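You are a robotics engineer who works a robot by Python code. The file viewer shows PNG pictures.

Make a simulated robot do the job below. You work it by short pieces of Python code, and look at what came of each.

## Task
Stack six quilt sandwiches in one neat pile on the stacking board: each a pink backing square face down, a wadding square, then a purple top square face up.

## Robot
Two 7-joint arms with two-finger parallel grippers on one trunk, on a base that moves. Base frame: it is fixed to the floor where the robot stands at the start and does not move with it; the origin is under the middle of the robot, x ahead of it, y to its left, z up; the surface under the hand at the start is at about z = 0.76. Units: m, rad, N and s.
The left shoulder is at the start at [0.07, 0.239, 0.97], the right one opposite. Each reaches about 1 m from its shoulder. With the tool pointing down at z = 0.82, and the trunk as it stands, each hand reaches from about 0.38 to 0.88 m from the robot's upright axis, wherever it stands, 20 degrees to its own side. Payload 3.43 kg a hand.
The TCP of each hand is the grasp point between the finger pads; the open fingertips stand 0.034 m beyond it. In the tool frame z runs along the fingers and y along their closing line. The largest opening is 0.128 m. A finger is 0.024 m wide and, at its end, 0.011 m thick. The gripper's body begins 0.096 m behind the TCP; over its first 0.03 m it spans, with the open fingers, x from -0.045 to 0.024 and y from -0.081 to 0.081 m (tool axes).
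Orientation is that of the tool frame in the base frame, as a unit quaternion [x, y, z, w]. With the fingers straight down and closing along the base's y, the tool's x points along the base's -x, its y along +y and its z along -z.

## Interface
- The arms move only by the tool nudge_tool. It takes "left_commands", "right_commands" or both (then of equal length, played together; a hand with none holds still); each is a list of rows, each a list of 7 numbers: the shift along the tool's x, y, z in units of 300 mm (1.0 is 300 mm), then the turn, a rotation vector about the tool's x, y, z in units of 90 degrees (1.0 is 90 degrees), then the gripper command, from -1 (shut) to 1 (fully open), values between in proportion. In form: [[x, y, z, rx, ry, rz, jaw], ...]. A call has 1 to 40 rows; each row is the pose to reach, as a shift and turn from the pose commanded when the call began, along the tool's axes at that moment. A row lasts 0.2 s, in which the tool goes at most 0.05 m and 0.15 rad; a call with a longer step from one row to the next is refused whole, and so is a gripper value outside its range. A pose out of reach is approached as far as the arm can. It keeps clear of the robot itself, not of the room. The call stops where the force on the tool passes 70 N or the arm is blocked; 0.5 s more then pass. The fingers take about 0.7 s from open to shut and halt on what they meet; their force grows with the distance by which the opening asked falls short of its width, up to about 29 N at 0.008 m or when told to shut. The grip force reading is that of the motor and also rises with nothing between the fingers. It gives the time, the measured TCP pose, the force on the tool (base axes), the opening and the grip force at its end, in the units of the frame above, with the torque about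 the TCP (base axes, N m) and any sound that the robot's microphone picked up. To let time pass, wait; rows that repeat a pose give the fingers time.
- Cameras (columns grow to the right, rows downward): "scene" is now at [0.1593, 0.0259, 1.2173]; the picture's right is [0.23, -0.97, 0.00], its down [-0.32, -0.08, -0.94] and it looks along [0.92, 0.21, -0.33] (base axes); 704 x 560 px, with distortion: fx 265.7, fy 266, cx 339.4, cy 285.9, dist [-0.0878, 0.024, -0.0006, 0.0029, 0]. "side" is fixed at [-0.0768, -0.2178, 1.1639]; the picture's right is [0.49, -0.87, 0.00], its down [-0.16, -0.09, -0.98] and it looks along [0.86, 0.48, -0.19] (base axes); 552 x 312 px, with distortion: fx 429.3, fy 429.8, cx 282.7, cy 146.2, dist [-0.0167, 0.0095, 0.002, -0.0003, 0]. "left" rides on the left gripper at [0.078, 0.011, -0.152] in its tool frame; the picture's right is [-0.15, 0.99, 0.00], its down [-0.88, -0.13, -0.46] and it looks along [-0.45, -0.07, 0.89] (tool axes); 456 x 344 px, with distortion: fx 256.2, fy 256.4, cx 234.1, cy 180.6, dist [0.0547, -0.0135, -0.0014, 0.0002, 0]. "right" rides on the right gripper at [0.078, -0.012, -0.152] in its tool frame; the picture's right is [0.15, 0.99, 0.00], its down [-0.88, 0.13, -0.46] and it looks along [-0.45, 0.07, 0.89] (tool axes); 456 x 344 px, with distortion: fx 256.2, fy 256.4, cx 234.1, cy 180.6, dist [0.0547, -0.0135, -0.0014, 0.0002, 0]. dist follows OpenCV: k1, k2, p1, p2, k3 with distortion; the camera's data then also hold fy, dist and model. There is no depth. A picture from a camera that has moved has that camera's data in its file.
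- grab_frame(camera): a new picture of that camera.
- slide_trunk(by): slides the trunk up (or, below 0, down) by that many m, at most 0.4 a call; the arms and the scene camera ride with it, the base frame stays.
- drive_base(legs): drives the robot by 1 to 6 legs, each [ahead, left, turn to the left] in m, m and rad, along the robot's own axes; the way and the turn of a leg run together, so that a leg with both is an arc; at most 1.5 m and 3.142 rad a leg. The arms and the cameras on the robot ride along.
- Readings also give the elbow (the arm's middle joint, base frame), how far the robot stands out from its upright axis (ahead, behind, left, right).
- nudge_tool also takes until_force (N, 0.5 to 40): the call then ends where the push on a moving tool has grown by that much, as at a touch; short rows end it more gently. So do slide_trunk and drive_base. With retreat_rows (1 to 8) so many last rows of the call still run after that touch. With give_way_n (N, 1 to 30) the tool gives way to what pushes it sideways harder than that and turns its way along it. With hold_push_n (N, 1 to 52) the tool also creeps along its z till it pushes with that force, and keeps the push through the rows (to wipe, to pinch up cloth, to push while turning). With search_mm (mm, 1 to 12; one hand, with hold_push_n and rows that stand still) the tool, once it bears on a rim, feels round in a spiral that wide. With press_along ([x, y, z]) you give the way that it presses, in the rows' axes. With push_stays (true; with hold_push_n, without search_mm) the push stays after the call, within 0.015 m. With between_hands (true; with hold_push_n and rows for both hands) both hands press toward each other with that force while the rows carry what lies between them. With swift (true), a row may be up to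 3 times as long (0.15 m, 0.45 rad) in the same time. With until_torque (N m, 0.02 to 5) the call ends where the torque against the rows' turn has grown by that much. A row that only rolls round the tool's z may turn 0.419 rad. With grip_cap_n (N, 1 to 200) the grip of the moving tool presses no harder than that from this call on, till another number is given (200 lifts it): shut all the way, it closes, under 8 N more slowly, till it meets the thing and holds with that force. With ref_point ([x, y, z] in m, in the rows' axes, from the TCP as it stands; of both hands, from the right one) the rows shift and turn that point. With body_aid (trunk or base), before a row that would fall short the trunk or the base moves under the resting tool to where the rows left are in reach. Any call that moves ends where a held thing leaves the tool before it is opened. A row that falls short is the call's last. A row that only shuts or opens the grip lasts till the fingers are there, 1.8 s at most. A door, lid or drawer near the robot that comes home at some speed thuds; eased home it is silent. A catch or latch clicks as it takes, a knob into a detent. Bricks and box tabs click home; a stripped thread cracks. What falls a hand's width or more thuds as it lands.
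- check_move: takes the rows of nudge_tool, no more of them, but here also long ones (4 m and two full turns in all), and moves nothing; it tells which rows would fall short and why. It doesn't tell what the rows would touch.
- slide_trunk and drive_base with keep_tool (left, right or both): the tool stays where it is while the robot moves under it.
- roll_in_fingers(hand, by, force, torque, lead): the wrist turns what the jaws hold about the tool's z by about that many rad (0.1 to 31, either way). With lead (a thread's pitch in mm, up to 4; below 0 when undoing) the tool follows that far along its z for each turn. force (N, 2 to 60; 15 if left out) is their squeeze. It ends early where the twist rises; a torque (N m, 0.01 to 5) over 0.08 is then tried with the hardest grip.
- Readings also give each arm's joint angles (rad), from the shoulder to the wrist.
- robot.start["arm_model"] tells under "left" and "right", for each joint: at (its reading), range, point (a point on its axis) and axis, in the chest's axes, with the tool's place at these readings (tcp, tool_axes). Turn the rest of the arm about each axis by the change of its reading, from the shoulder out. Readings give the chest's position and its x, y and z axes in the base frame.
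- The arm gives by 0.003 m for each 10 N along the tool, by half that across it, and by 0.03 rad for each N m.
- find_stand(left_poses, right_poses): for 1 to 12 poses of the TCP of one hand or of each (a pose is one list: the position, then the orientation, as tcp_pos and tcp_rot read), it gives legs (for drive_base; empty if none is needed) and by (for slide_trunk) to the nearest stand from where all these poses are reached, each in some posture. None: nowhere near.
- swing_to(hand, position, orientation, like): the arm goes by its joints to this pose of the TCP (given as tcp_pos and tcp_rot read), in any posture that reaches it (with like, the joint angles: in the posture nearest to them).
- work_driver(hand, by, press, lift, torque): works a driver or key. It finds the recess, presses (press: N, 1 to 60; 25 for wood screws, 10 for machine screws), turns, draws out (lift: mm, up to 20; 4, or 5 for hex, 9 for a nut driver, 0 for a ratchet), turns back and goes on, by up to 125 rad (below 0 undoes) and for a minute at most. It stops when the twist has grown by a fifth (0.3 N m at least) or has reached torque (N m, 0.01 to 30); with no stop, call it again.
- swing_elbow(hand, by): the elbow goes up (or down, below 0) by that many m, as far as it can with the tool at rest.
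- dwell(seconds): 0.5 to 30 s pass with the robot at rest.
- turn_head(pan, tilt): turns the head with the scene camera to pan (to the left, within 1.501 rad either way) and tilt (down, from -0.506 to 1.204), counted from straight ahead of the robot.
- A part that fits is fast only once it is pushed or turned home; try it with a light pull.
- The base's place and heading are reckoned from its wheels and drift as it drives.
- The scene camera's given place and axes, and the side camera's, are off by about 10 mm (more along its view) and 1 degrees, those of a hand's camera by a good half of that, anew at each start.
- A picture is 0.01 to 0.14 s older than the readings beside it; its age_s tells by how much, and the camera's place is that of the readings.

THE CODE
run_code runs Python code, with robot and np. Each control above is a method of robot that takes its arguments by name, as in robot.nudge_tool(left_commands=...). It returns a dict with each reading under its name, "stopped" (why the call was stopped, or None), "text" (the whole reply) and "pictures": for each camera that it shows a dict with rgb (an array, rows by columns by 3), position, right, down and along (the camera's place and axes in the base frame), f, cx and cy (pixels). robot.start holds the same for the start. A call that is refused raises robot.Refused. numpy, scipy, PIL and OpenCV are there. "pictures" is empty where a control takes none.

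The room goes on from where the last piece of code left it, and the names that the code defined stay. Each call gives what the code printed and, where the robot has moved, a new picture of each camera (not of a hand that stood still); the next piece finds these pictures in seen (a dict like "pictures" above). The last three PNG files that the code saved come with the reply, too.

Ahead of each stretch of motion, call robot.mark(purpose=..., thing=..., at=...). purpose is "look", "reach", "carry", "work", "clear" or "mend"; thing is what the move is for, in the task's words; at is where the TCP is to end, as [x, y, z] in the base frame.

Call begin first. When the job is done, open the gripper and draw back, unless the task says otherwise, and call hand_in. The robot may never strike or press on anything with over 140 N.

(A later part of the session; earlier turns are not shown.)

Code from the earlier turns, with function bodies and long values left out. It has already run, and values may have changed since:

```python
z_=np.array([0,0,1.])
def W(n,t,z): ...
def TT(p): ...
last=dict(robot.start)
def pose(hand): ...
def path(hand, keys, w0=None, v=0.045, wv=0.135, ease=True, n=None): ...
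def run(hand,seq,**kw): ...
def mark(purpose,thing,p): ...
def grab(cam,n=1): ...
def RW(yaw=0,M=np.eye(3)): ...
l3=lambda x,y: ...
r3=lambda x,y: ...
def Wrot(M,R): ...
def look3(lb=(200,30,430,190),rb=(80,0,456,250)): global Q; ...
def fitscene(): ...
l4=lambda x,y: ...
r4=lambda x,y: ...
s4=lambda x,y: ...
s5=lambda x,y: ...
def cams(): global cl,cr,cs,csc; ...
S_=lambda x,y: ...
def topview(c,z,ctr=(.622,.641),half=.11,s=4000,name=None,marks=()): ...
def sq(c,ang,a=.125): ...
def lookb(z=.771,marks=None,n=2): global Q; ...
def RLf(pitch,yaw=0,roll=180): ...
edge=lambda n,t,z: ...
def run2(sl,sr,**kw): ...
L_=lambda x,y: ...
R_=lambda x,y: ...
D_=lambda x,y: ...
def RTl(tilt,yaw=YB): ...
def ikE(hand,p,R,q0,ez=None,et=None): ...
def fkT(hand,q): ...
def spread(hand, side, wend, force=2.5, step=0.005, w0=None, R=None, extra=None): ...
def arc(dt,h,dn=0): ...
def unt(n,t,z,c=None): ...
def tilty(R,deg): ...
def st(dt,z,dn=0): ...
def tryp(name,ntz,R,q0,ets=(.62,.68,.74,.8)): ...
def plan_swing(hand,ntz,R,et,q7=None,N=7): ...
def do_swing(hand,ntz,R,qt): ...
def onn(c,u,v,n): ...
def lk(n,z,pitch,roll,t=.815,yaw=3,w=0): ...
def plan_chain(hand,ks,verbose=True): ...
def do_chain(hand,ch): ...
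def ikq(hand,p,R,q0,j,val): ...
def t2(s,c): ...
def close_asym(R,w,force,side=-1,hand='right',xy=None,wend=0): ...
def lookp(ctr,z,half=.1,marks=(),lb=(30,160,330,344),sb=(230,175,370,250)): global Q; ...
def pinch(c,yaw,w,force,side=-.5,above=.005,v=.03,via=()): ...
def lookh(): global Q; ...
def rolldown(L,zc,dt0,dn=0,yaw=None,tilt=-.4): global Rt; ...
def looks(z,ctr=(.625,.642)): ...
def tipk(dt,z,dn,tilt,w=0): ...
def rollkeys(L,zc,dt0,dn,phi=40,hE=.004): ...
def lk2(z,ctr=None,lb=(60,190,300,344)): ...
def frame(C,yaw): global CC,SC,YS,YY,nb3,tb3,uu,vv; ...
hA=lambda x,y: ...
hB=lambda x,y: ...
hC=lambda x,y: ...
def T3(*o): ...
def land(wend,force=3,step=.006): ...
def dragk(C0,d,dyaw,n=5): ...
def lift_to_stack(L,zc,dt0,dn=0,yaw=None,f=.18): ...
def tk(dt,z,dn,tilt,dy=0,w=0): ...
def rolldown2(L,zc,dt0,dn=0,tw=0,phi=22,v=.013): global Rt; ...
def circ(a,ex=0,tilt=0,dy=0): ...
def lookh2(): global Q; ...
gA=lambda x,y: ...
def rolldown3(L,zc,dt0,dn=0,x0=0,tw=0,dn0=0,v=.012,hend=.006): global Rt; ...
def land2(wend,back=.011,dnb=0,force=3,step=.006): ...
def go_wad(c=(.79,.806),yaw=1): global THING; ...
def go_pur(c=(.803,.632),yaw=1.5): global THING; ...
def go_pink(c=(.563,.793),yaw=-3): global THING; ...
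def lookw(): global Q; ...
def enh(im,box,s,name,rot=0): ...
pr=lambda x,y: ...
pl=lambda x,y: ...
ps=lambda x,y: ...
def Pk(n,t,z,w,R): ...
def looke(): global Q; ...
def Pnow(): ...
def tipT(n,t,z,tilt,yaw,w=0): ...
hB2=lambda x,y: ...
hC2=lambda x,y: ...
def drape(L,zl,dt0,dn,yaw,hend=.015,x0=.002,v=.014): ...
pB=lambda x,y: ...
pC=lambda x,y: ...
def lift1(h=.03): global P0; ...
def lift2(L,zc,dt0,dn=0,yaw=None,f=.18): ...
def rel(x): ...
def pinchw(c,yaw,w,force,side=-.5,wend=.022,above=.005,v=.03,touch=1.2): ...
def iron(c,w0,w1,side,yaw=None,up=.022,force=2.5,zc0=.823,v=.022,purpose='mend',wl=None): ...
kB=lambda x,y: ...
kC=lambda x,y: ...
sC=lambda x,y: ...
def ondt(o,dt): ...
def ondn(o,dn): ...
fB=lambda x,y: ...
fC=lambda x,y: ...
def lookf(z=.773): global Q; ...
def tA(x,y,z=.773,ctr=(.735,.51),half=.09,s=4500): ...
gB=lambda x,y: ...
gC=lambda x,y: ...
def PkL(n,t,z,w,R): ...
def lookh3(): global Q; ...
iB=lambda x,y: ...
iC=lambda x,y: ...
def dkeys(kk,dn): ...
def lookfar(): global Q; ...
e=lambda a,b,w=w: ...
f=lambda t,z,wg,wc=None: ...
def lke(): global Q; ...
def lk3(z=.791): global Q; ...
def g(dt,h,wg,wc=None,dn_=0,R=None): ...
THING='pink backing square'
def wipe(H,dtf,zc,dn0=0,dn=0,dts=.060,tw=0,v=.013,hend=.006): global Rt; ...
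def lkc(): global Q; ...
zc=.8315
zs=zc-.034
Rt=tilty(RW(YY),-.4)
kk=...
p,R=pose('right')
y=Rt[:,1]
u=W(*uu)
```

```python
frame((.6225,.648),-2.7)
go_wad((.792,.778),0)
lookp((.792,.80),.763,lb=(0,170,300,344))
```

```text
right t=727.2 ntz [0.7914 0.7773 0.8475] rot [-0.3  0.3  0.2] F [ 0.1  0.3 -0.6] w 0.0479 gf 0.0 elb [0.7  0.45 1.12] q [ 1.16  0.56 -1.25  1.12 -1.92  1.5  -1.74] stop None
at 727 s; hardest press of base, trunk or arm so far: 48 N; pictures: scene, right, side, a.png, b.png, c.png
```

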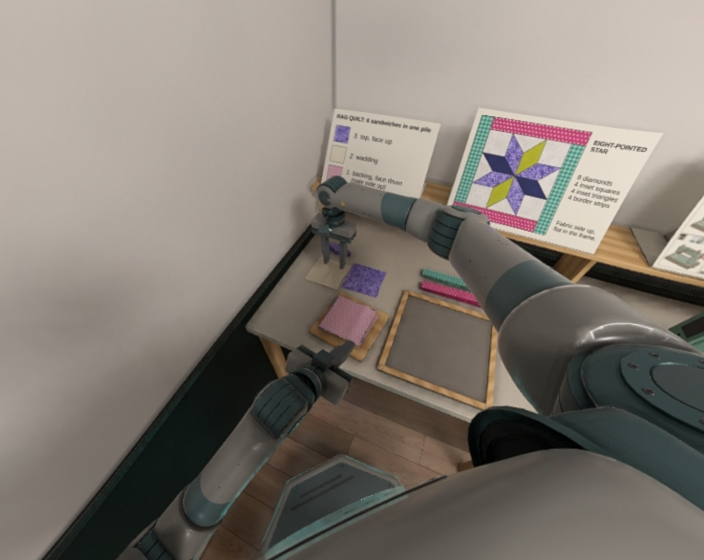

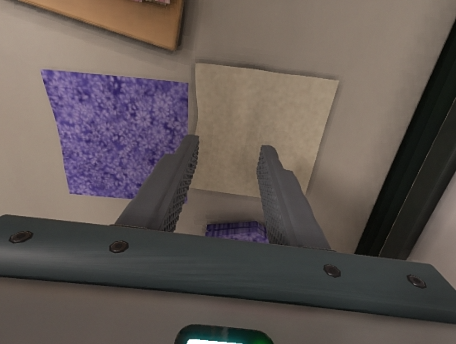

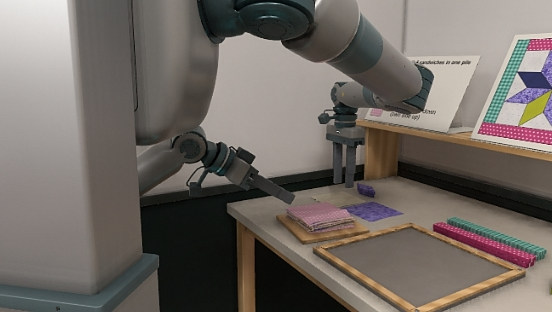

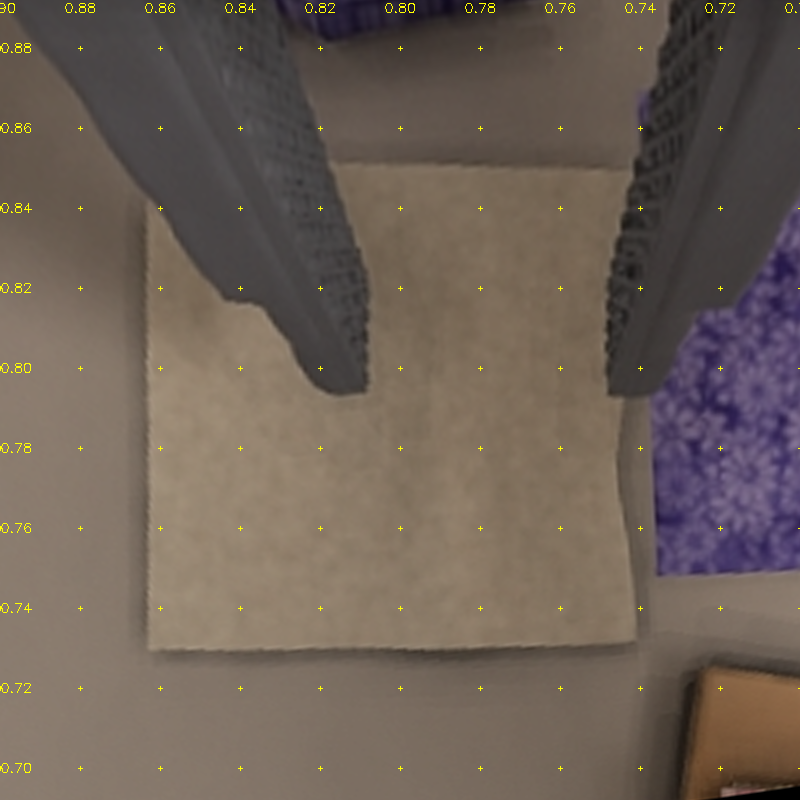

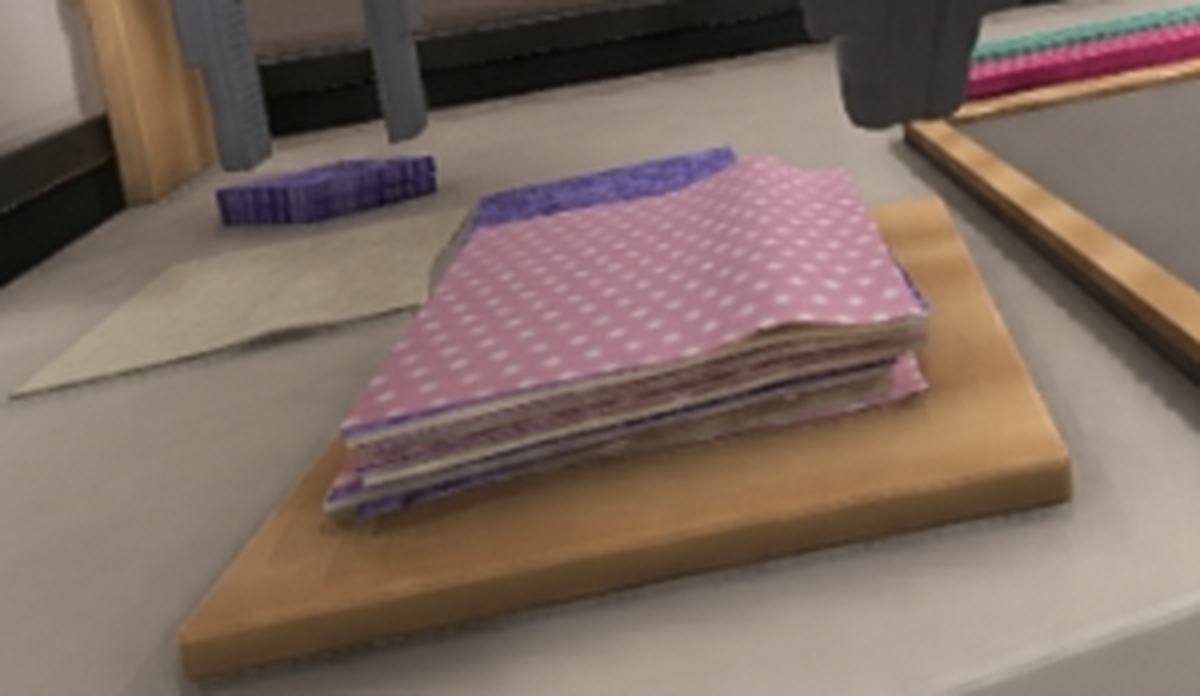

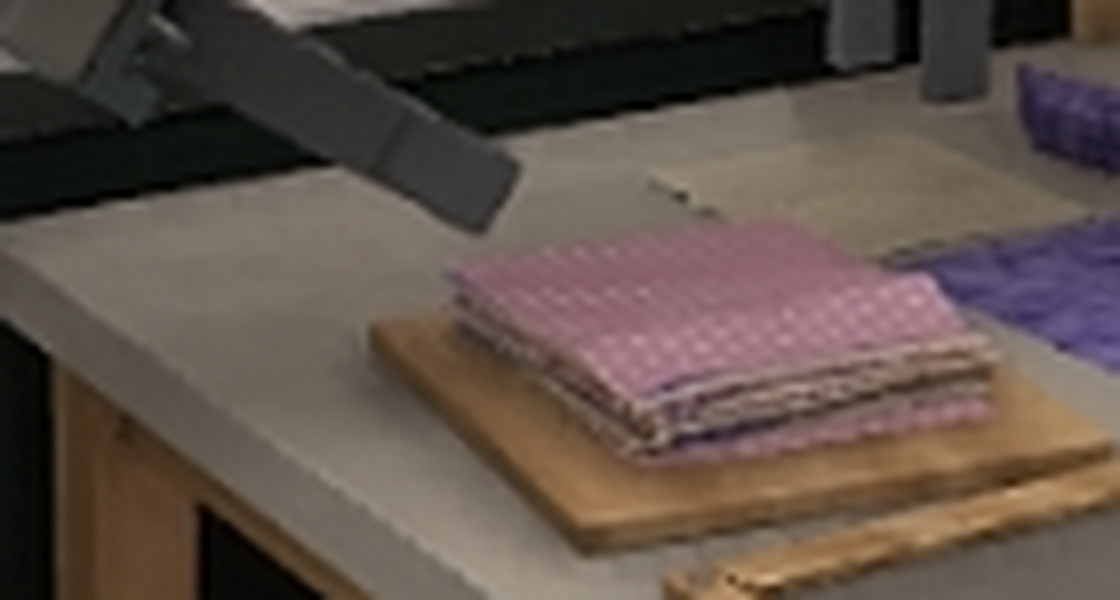

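```python
zc=.833;L=.072
mark('reach',THING,W(.791,.781,.797))
r=pinch((.791,.781,.797),0,.044,2.4)
assert .002<last['right_width']<.012
p,R=pose('right');y=R[:,1]
mark('carry',THING,st(-.010,zc,0))
top=zc+L+.022
ks=[(p+y*.005+z_*.03,R,0),(p+y*.014+z_*.075,R,0),(W(.765,.795,top-.004),RW(-1),0),(W(.69,.745,top),RW(-2.5),0),(st(.056,zc+L+.015,0),RW(YY),0)]
r=run('right',path('right',ks,w0=0,v=.028));lookh()
```

```text
right t=728.4 ntz [0.7914 0.7826 0.8016] rot [ 0.1 -0.2  0.2] F [-0.1 -0.6 -0.3] w 0.0441 gf 0.0 elb [0.69 0.46 1.1 ] q [ 1.11  0.52 -1.27  1.04 -1.95  1.42 -1.78] stop None
right t=729.6 ntz [0.7917 0.7818 0.7966] rot [-0.  -0.3 -0.2] F [-0.3  0.7  1.1] w 0.0441 gf 0.1 elb [0.69 0.47 1.1 ] q [ 1.11  0.52 -1.28  1.03 -1.95  1.41 -1.78] stop stopped in row 1 (right hand): the force on the tool changed by as much as was asked; the commanded pose now lies on the row's line, as far along as the tool got
right t=731.5 ntz [0.7902 0.7899 0.7979] rot [-0.1  0.1  0.1] F [ 0.7 -0.   2. ] w 0.0037 gf 29.1 elb [0.68 0.47 1.1 ] q [ 1.12  0.49 -1.28  0.98 -1.94  1.41 -1.8 ] stop None
right t=734.6 ntz [0.625  0.7059 0.9183] rot [ 0.1  0.  -2.8] F [-0.8  0.4  0.3] w 0.0037 gf 28.8 elb [0.72 0.38 1.13] q [ 1.12  0.73 -1.24  1.89 -1.89  1.69 -1.12] stop None
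at 735 s; hardest press of base, trunk or arm so far: 48 N; pictures: scene, right, side, a.png, b.png, c.png
```

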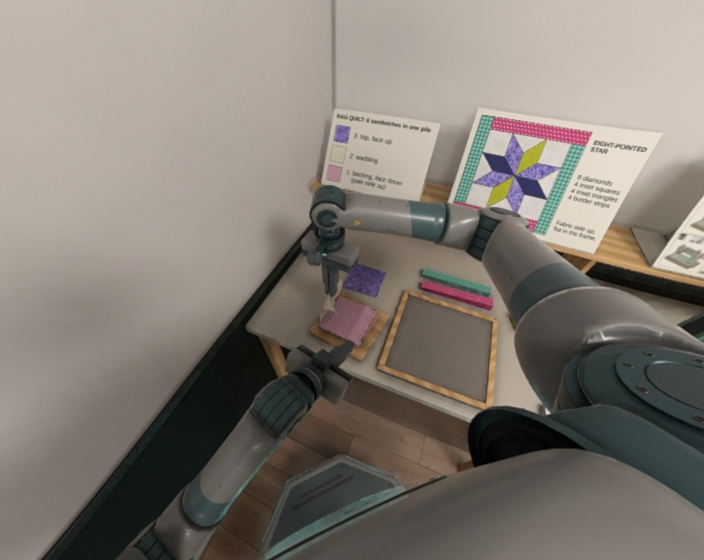

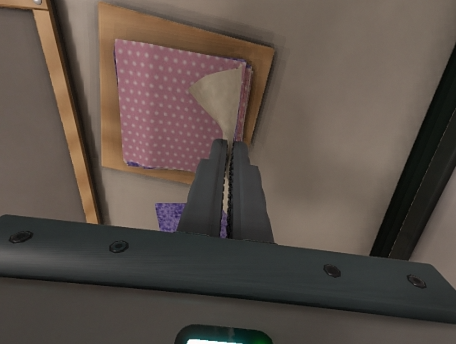

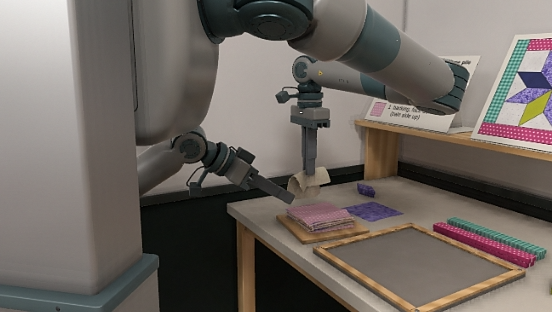

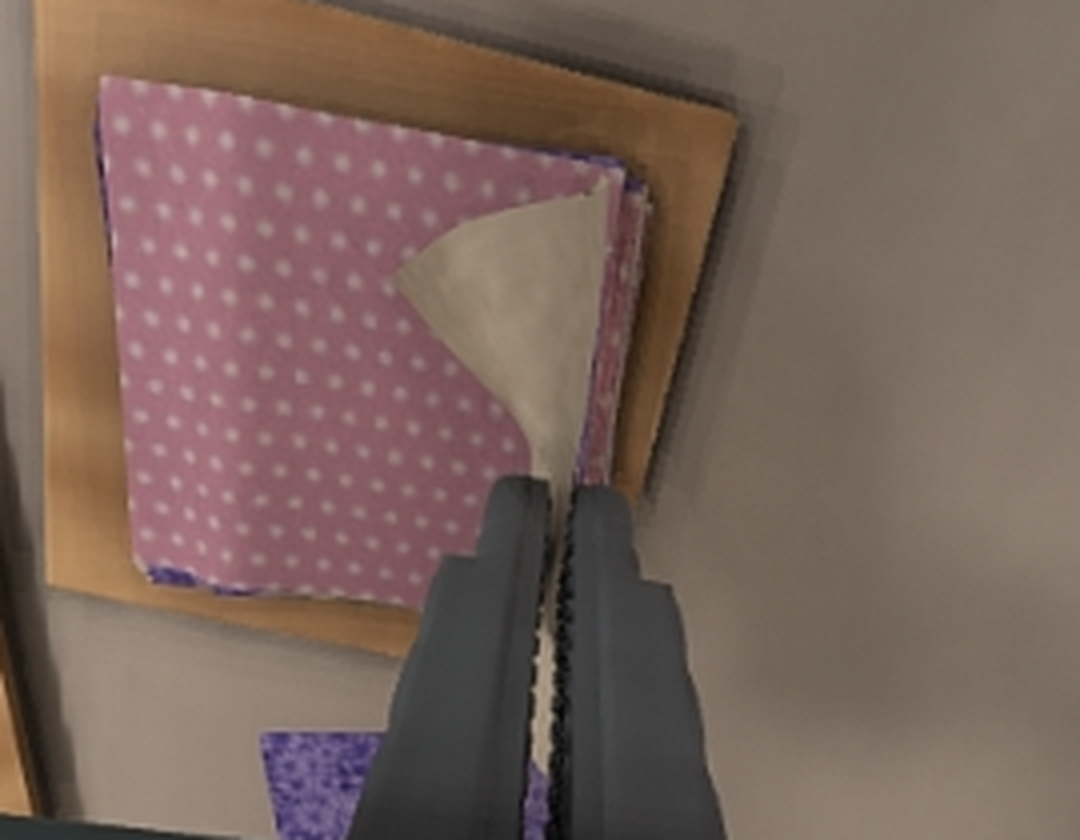

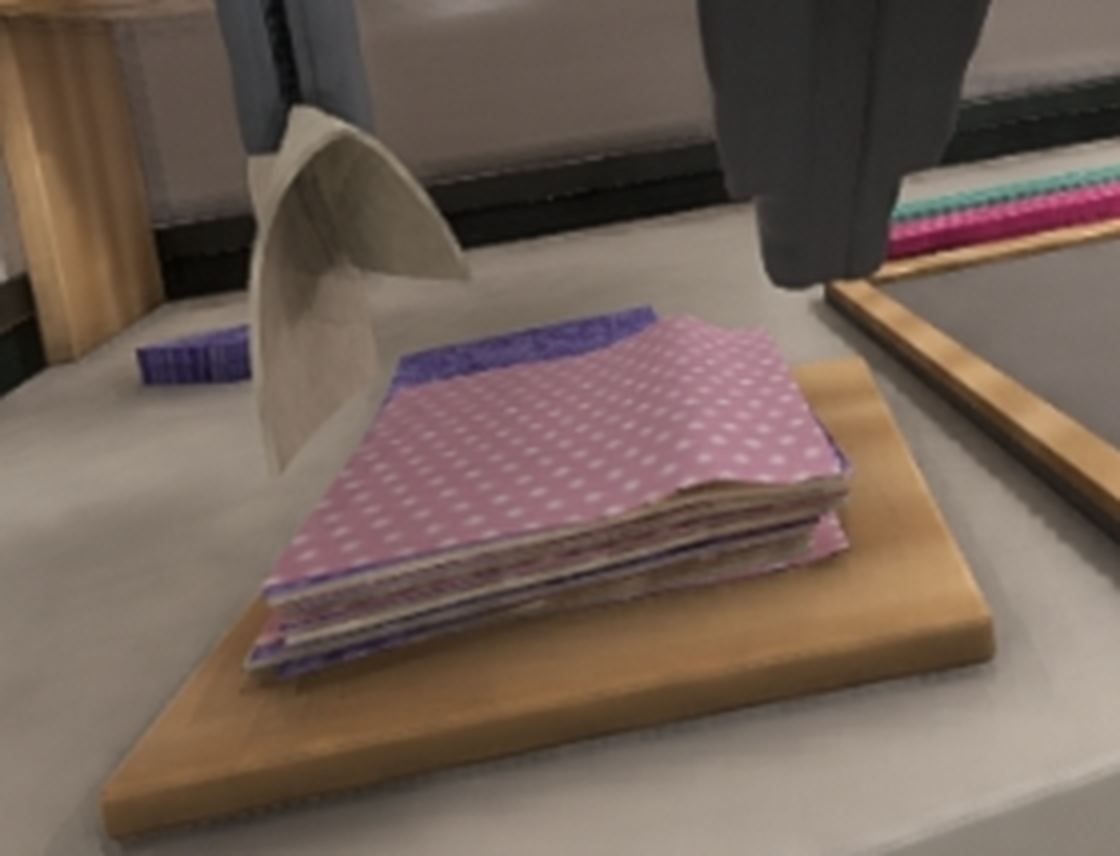

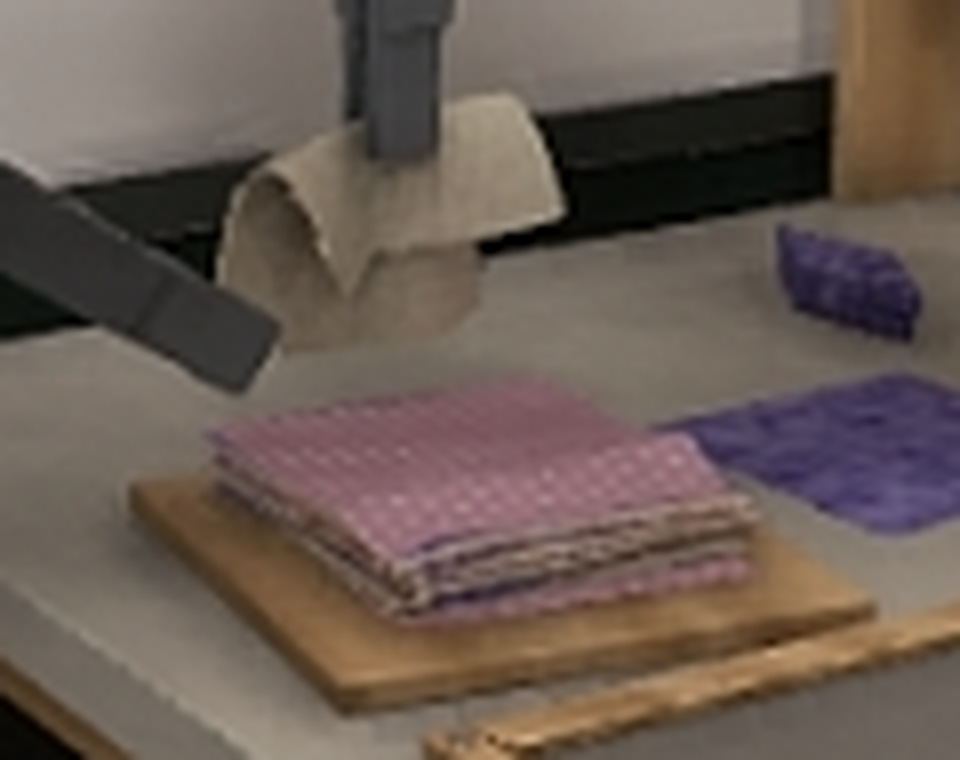

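```python
print('bottom near',rel(T3(hA(606,178),hB(277,475))))
print('bottom far',rel(T3(hB(375,368),hC(478,305))))
print('flap near',rel(T3(hA(393,278),hB(467,277),hC(348,298))))
print('pink NL',rel(T3(hA(625,170),hB(266,585),hC(212,432))))
print('tip',rel(TT(pose('right')[0])-z_*.034))
for x,y in [(280,352),(350,348),(440,336),(478,305),(482,265)]:
    print(x,y,[rel(ondt(hC(x,y),d)) for d in (.055,.065,.08)])
for x,y in [(380,252),(430,246),(480,240),(565,215)]:
    print(x,y,[rel(ondt(hC(x,y),d)) for d in (.035,.045)])
Q={k:grab(k,8) for k in ['right','left','side','scene']};cams()
enh(Q['left']['rgb'],(60,135,160,270),8,'b.png',180);enh(Q['side']['rgb'],(275,160,345,215),14,'c.png');enh(Q['scene']['rgb'],(305,265,375,335),14,'a.png')
```

```text
[0.5644 0.7083 0.8193] [0.0012, 0.0012]
bottom near (np.float64(-0.0609), np.float64(0.0575), np.float64(0.8193))
[0.6635 0.7084 0.8184] [0.0049, 0.0049]
bottom far (np.float64(0.0381), np.float64(0.0623), np.float64(0.8184))
[0.5856 0.6661 0.8498] [0.0015, 0.0004, 0.0012]
flap near (np.float64(-0.0377), np.float64(0.0164), np.float64(0.8498))
[0.5632 0.7136 0.7963] [0.001, 0.0011, 0.0006]
pink NL (np.float64(-0.0623), np.float64(0.0628), np.float64(0.7963))
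tip (np.float64(-0.0002), np.float64(0.0579), np.float64(0.8843))
280 352 [(np.float64(-0.041), np.float64(0.055), np.float64(0.8218)), (np.float64(-0.0358), np.float64(0.065), np.float64(0.8181)), (np.float64(-0.0281), np.float64(0.08), np.float64(0.8126))]
350 348 [(np.float64(-0.015), np.float64(0.055), np.float64(0.819)), (np.float64(-0.0096), np.float64(0.065), np.float64(0.8153)), (np.float64(-0.0015), np.float64(0.08), np.float64(0.8097))]
440 336 [(np.float64(0.0191), np.float64(0.055), np.float64(0.8176)), (np.float64(0.0249), np.float64(0.065), np.float64(0.8139)), (np.float64(0.0335), np.float64(0.08), np.float64(0.8084))]
478 305 [(np.float64(0.0339), np.float64(0.055), np.float64(0.8261)), (np.float64(0.0398), np.float64(0.065), np.float64(0.8225)), (np.float64(0.0487), np.float64(0.08), np.float64(0.8171))]
482 265 [(np.float64(0.0355), np.float64(0.055), np.float64(0.8398)), (np.float64(0.0415), np.float64(0.065), np.float64(0.8363)), (np.float64(0.0504), np.float64(0.08), np.float64(0.8311))]
380 252 [(np.float64(-0.0144), np.float64(0.035), np.float64(0.8567)), (np.float64(-0.0089), np.float64(0.045), np.float64(0.8534))]
430 246 [(np.float64(0.0041), np.float64(0.035), np.float64(0.856)), (np.float64(0.0099), np.float64(0.045), np.float64(0.8526))]
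480 240 [(np.float64(0.0229), np.float64(0.035), np.float64(0.8553)), (np.float64(0.0289), np.float64(0.045), np.float64(0.8519))]
565 215 [(np.float64(0.0556), np.float64(0.035), np.float64(0.8591)), (np.float64(0.0618), np.float64(0.045), np.float64(0.8558))]
at 735 s; hardest press of base, trunk or arm so far: 48 N; pictures: b.png, c.png, a.png
```

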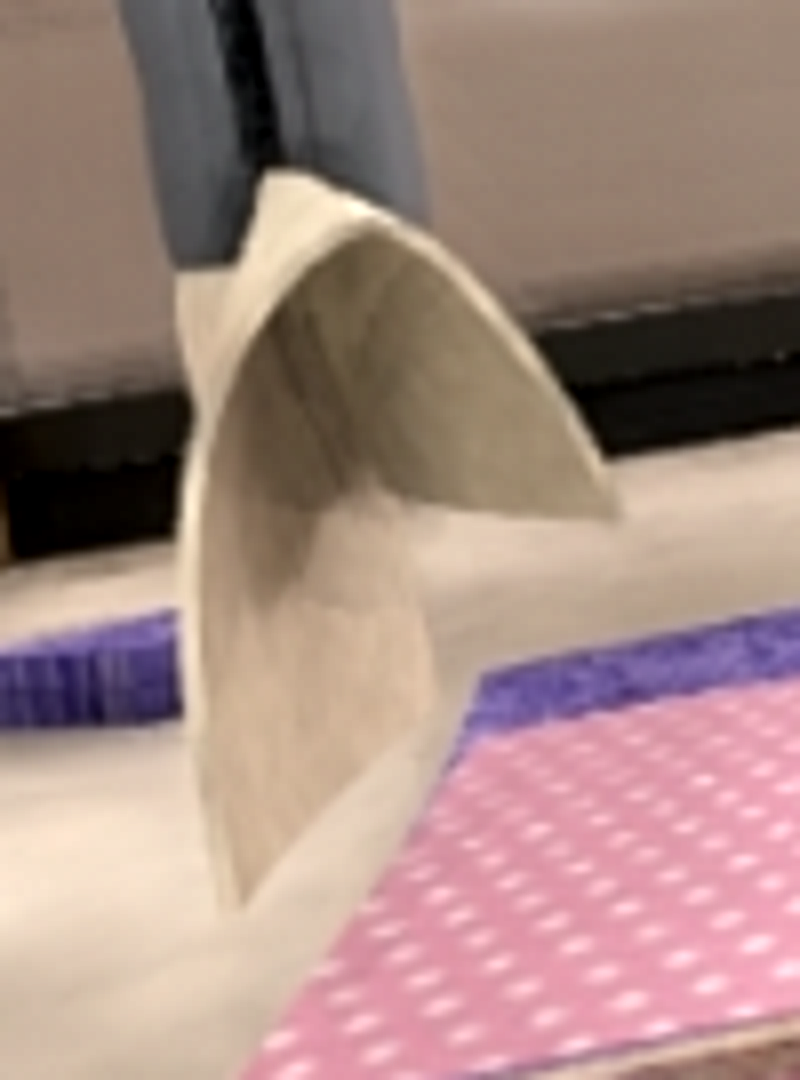

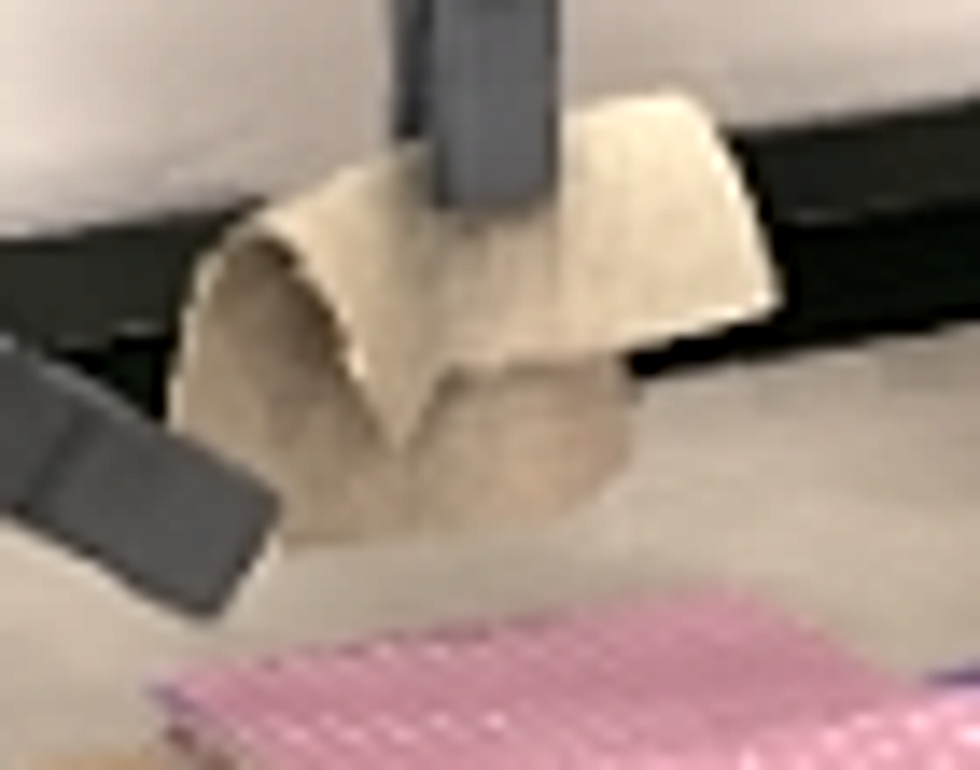

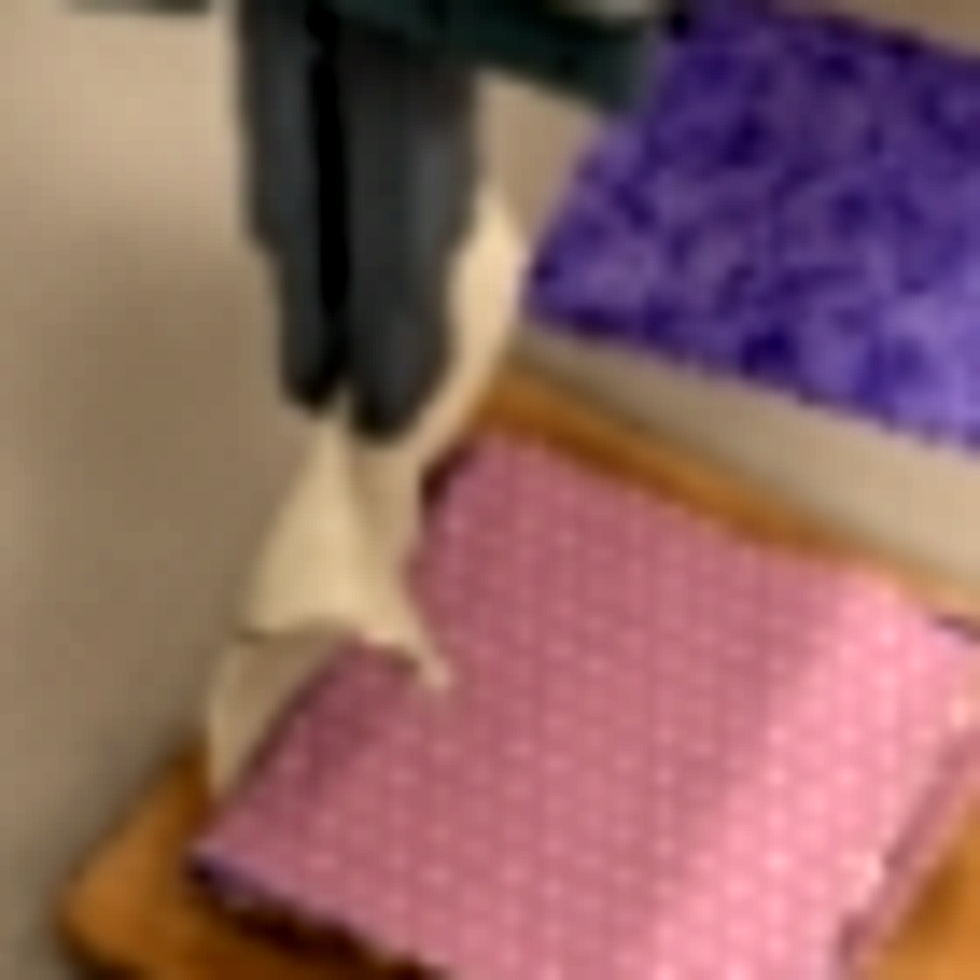

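```python
zc=.833;zs=zc-.034;Rt=tilty(RW(YY),-.4)
kk=[(.040,.073),(.032,.065),(.016,.059),(-.003,.050),(-.018,.041),(-.024,.034),(-.021,.027),(-.014,.019),(-.008,.012)]
mark('carry',THING,st(-.004,zc,0))
r=run('right',path('right',[tk(x,zs+h,0,0) for x,h in kk],w0=0,v=.011,wv=.07));lkc()
```

```text
right t=737.7 ntz [0.6233 0.6379 0.8454] rot [ 0.  -0.1 -2.8] F [ 1.  -0.2  0.4] w 0.0037 gf 29.1 elb [0.72 0.31 1.1 ] q [ 0.96  0.85 -1.28  1.99 -2.01  1.56 -1.13] stop None
at 738 s; hardest press of base, trunk or arm so far: 48 N; pictures: scene, right, side, a.png, b.png, c.png
```

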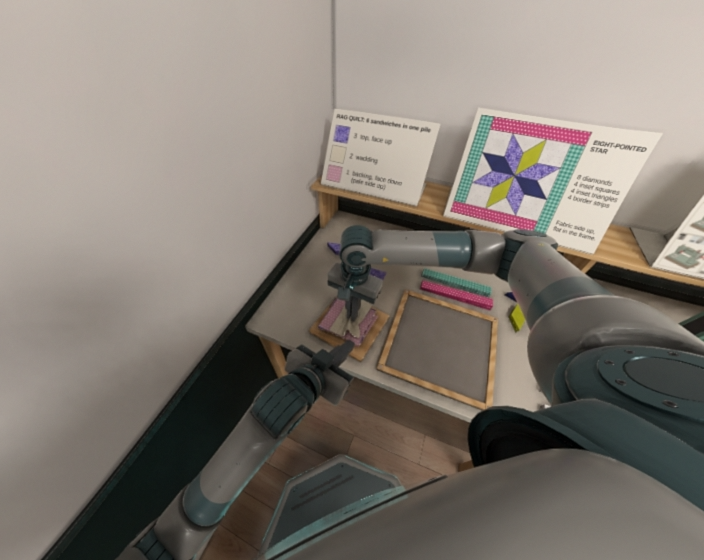

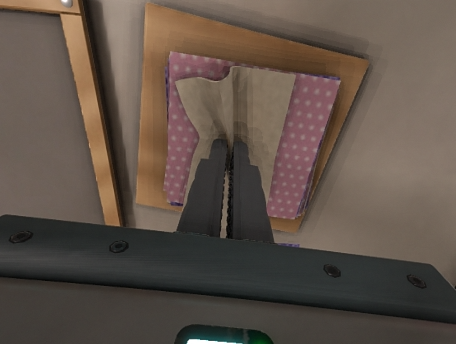

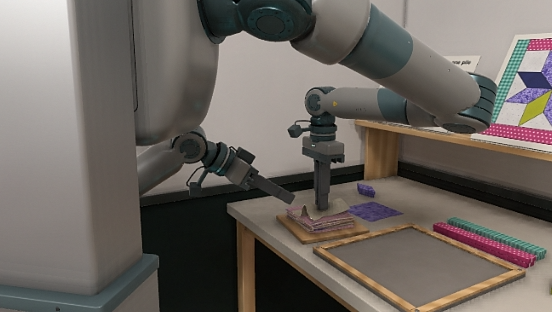

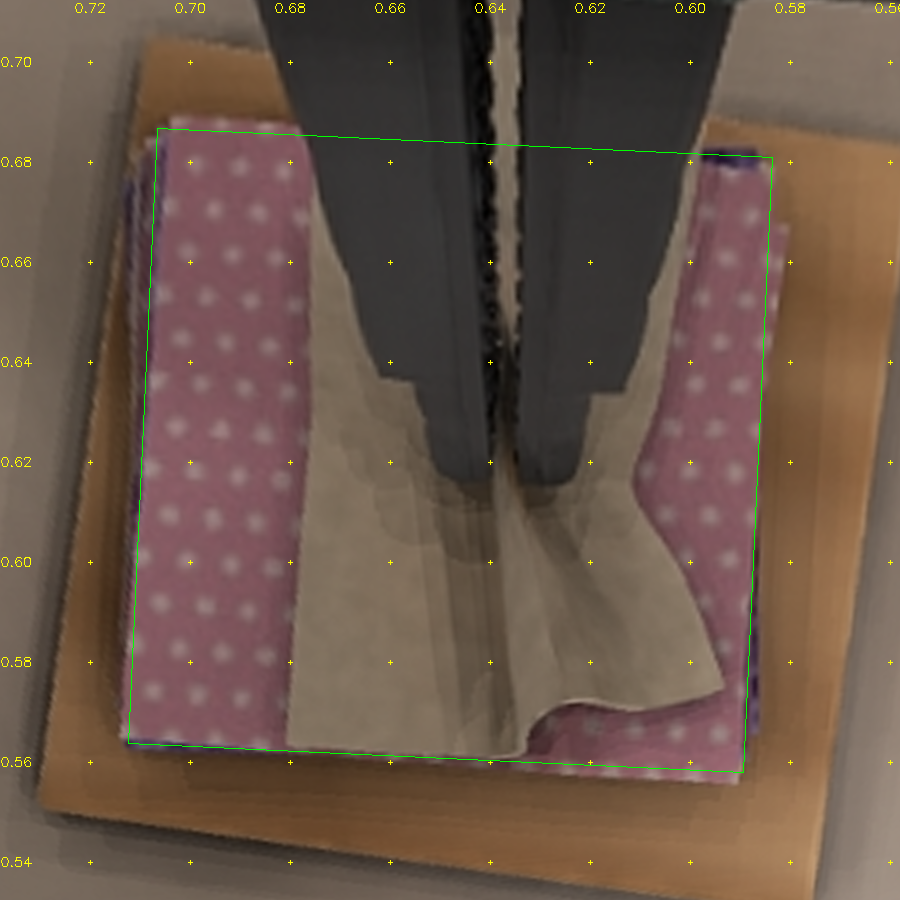

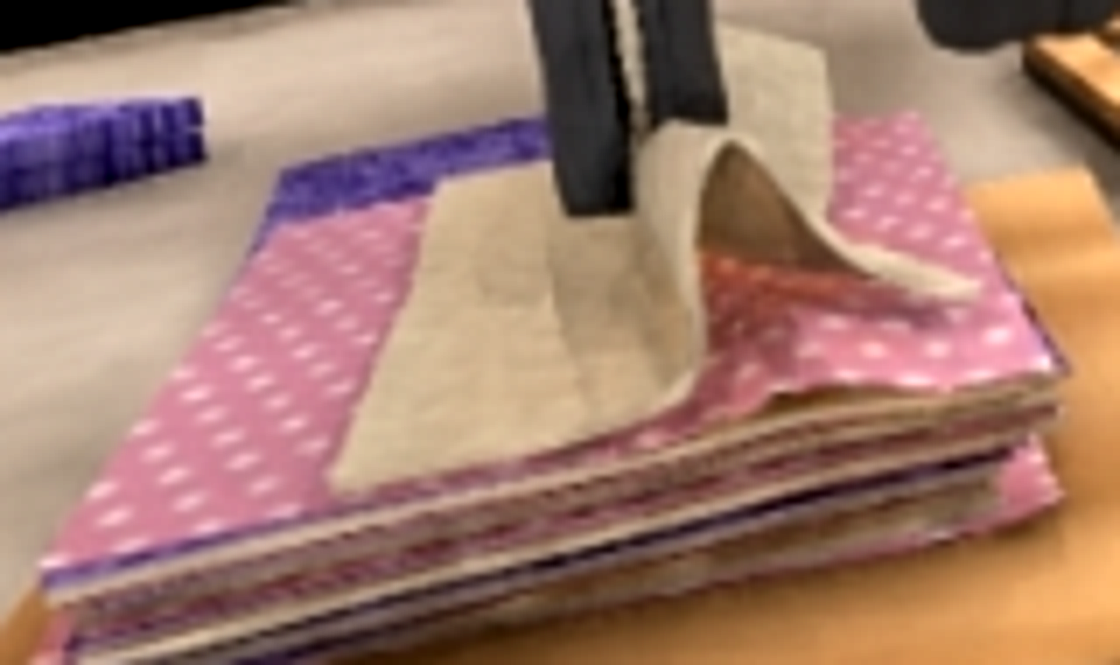

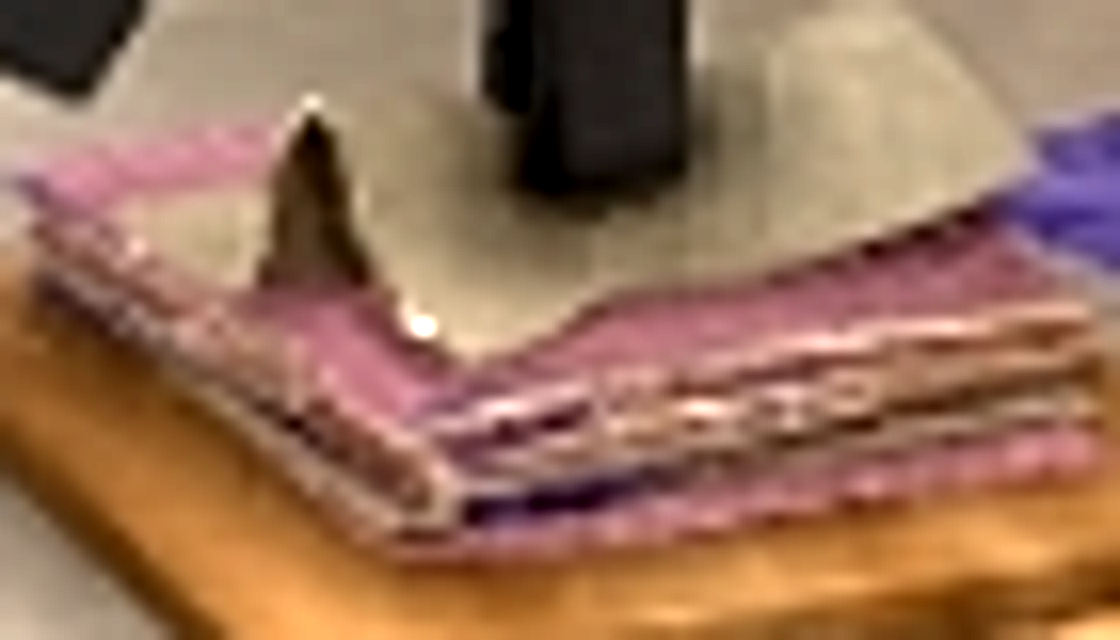

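```python
kk=[(-.002,.008),(.005,.006),(.009,.005)]
r=run('right',path('right',[tk(x,zs+h,0,0) for x,h in kk],w0=0,v=.006,wv=.07));lkc()
```

```text
right t=739.1 ntz [0.6228 0.6577 0.8371] rot [-0.2 -0.1 -2.8] F [-0.2 -0.8  1.8] w 0.0038 gf 29.0 elb [0.72 0.33 1.09] q [ 0.97  0.8  -1.29  1.93 -2.01  1.56 -1.15] stop None
at 739 s; hardest press of base, trunk or arm so far: 48 N; pictures: scene, right, side, a.png, b.png, c.png
```

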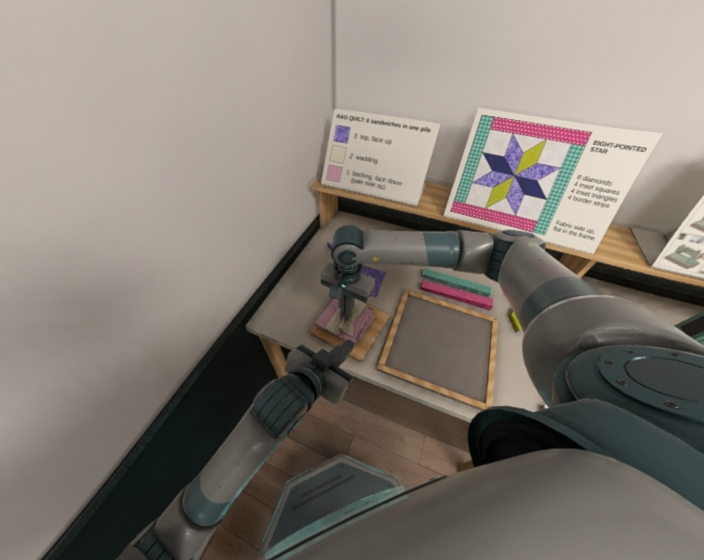

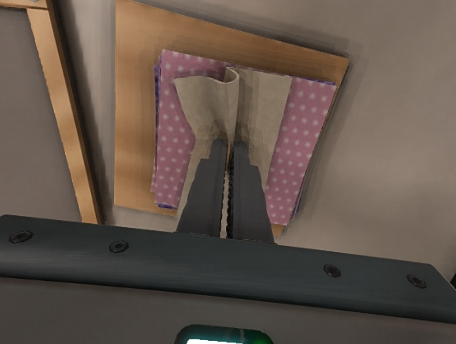

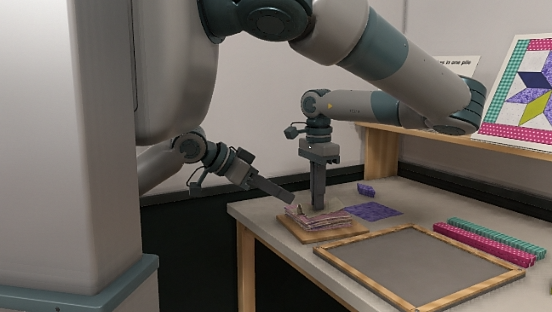

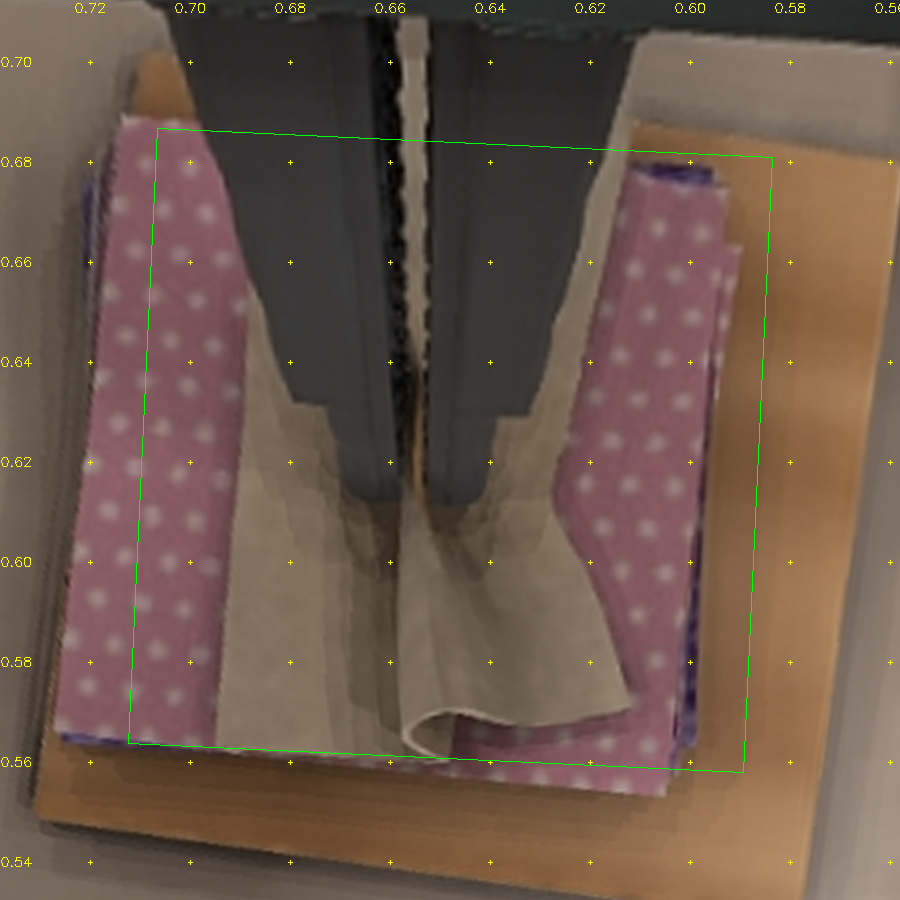

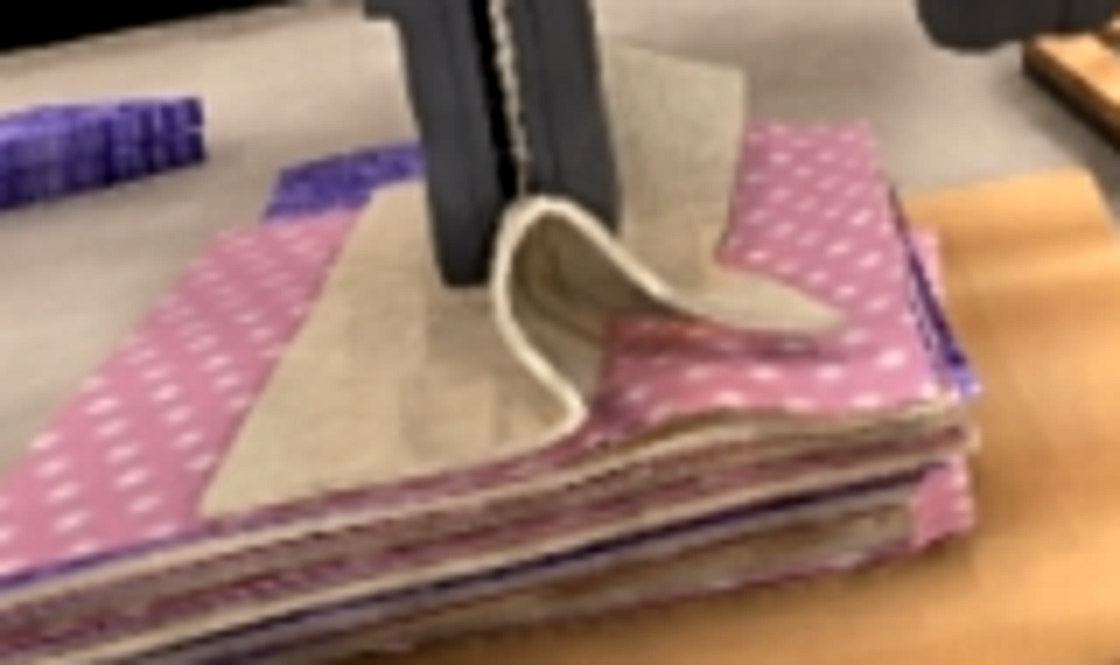

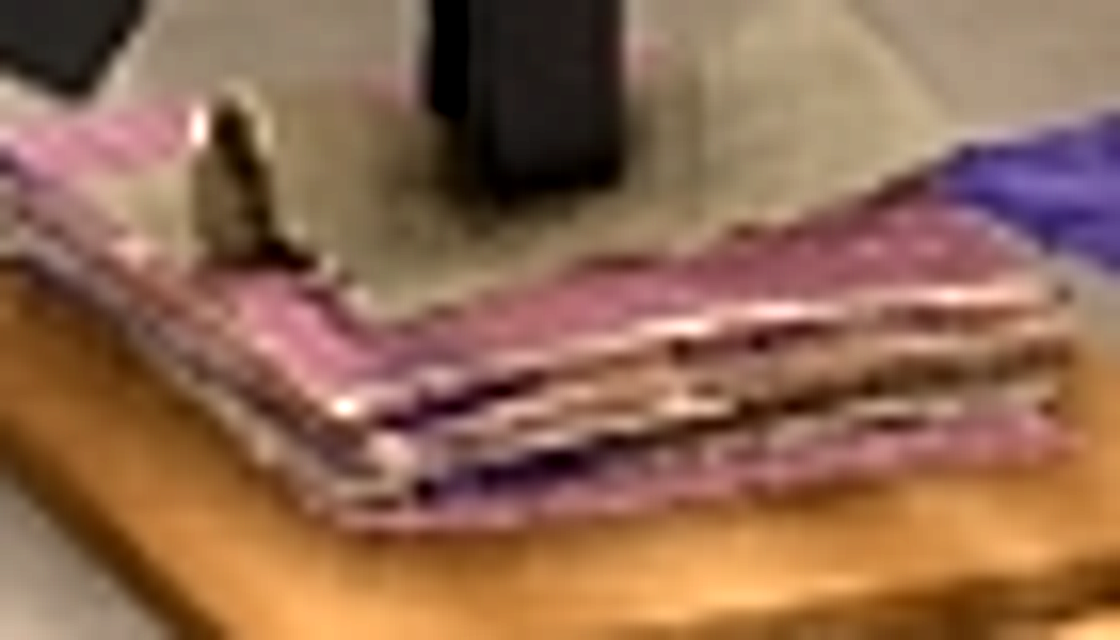

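```python
p,R=pose('right');Rt=RW(YY-1.5)
mark('work',THING,p-z_*.005)
r=run('right',[(p,Rt,.009),(p-z_*.0005,Rt,.014),(p-z_*.001,Rt,.017)])
r=run('right',[(p-z_*.010,Rt,.017)],until_force=1.5);lkc()
```

```text
right t=740.4 ntz [0.6221 0.6588 0.8362] rot [ 0.3 -0.  -4. ] F [0.1 0.2 1.8] w 0.0165 gf 0.1 elb [0.72 0.33 1.09] q [ 0.96  0.81 -1.29  1.93 -2.02  1.55 -1.12] stop None
right t=741.5 ntz [0.6232 0.6569 0.8327] rot [ 0.2  0.1 -4. ] F [-0.1  1.1  2. ] w 0.0166 gf 0.0 elb [0.71 0.33 1.09] q [ 0.96  0.81 -1.29  1.93 -2.02  1.55 -1.13] stop stopped in row 1 (right hand): the force on the tool changed by as much as was asked; the commanded pose now lies on the row's line, as far along as the tool got
at 742 s; hardest press of base, trunk or arm so far: 48 N; pictures: scene, right, side, a.png, b.png, c.png
```

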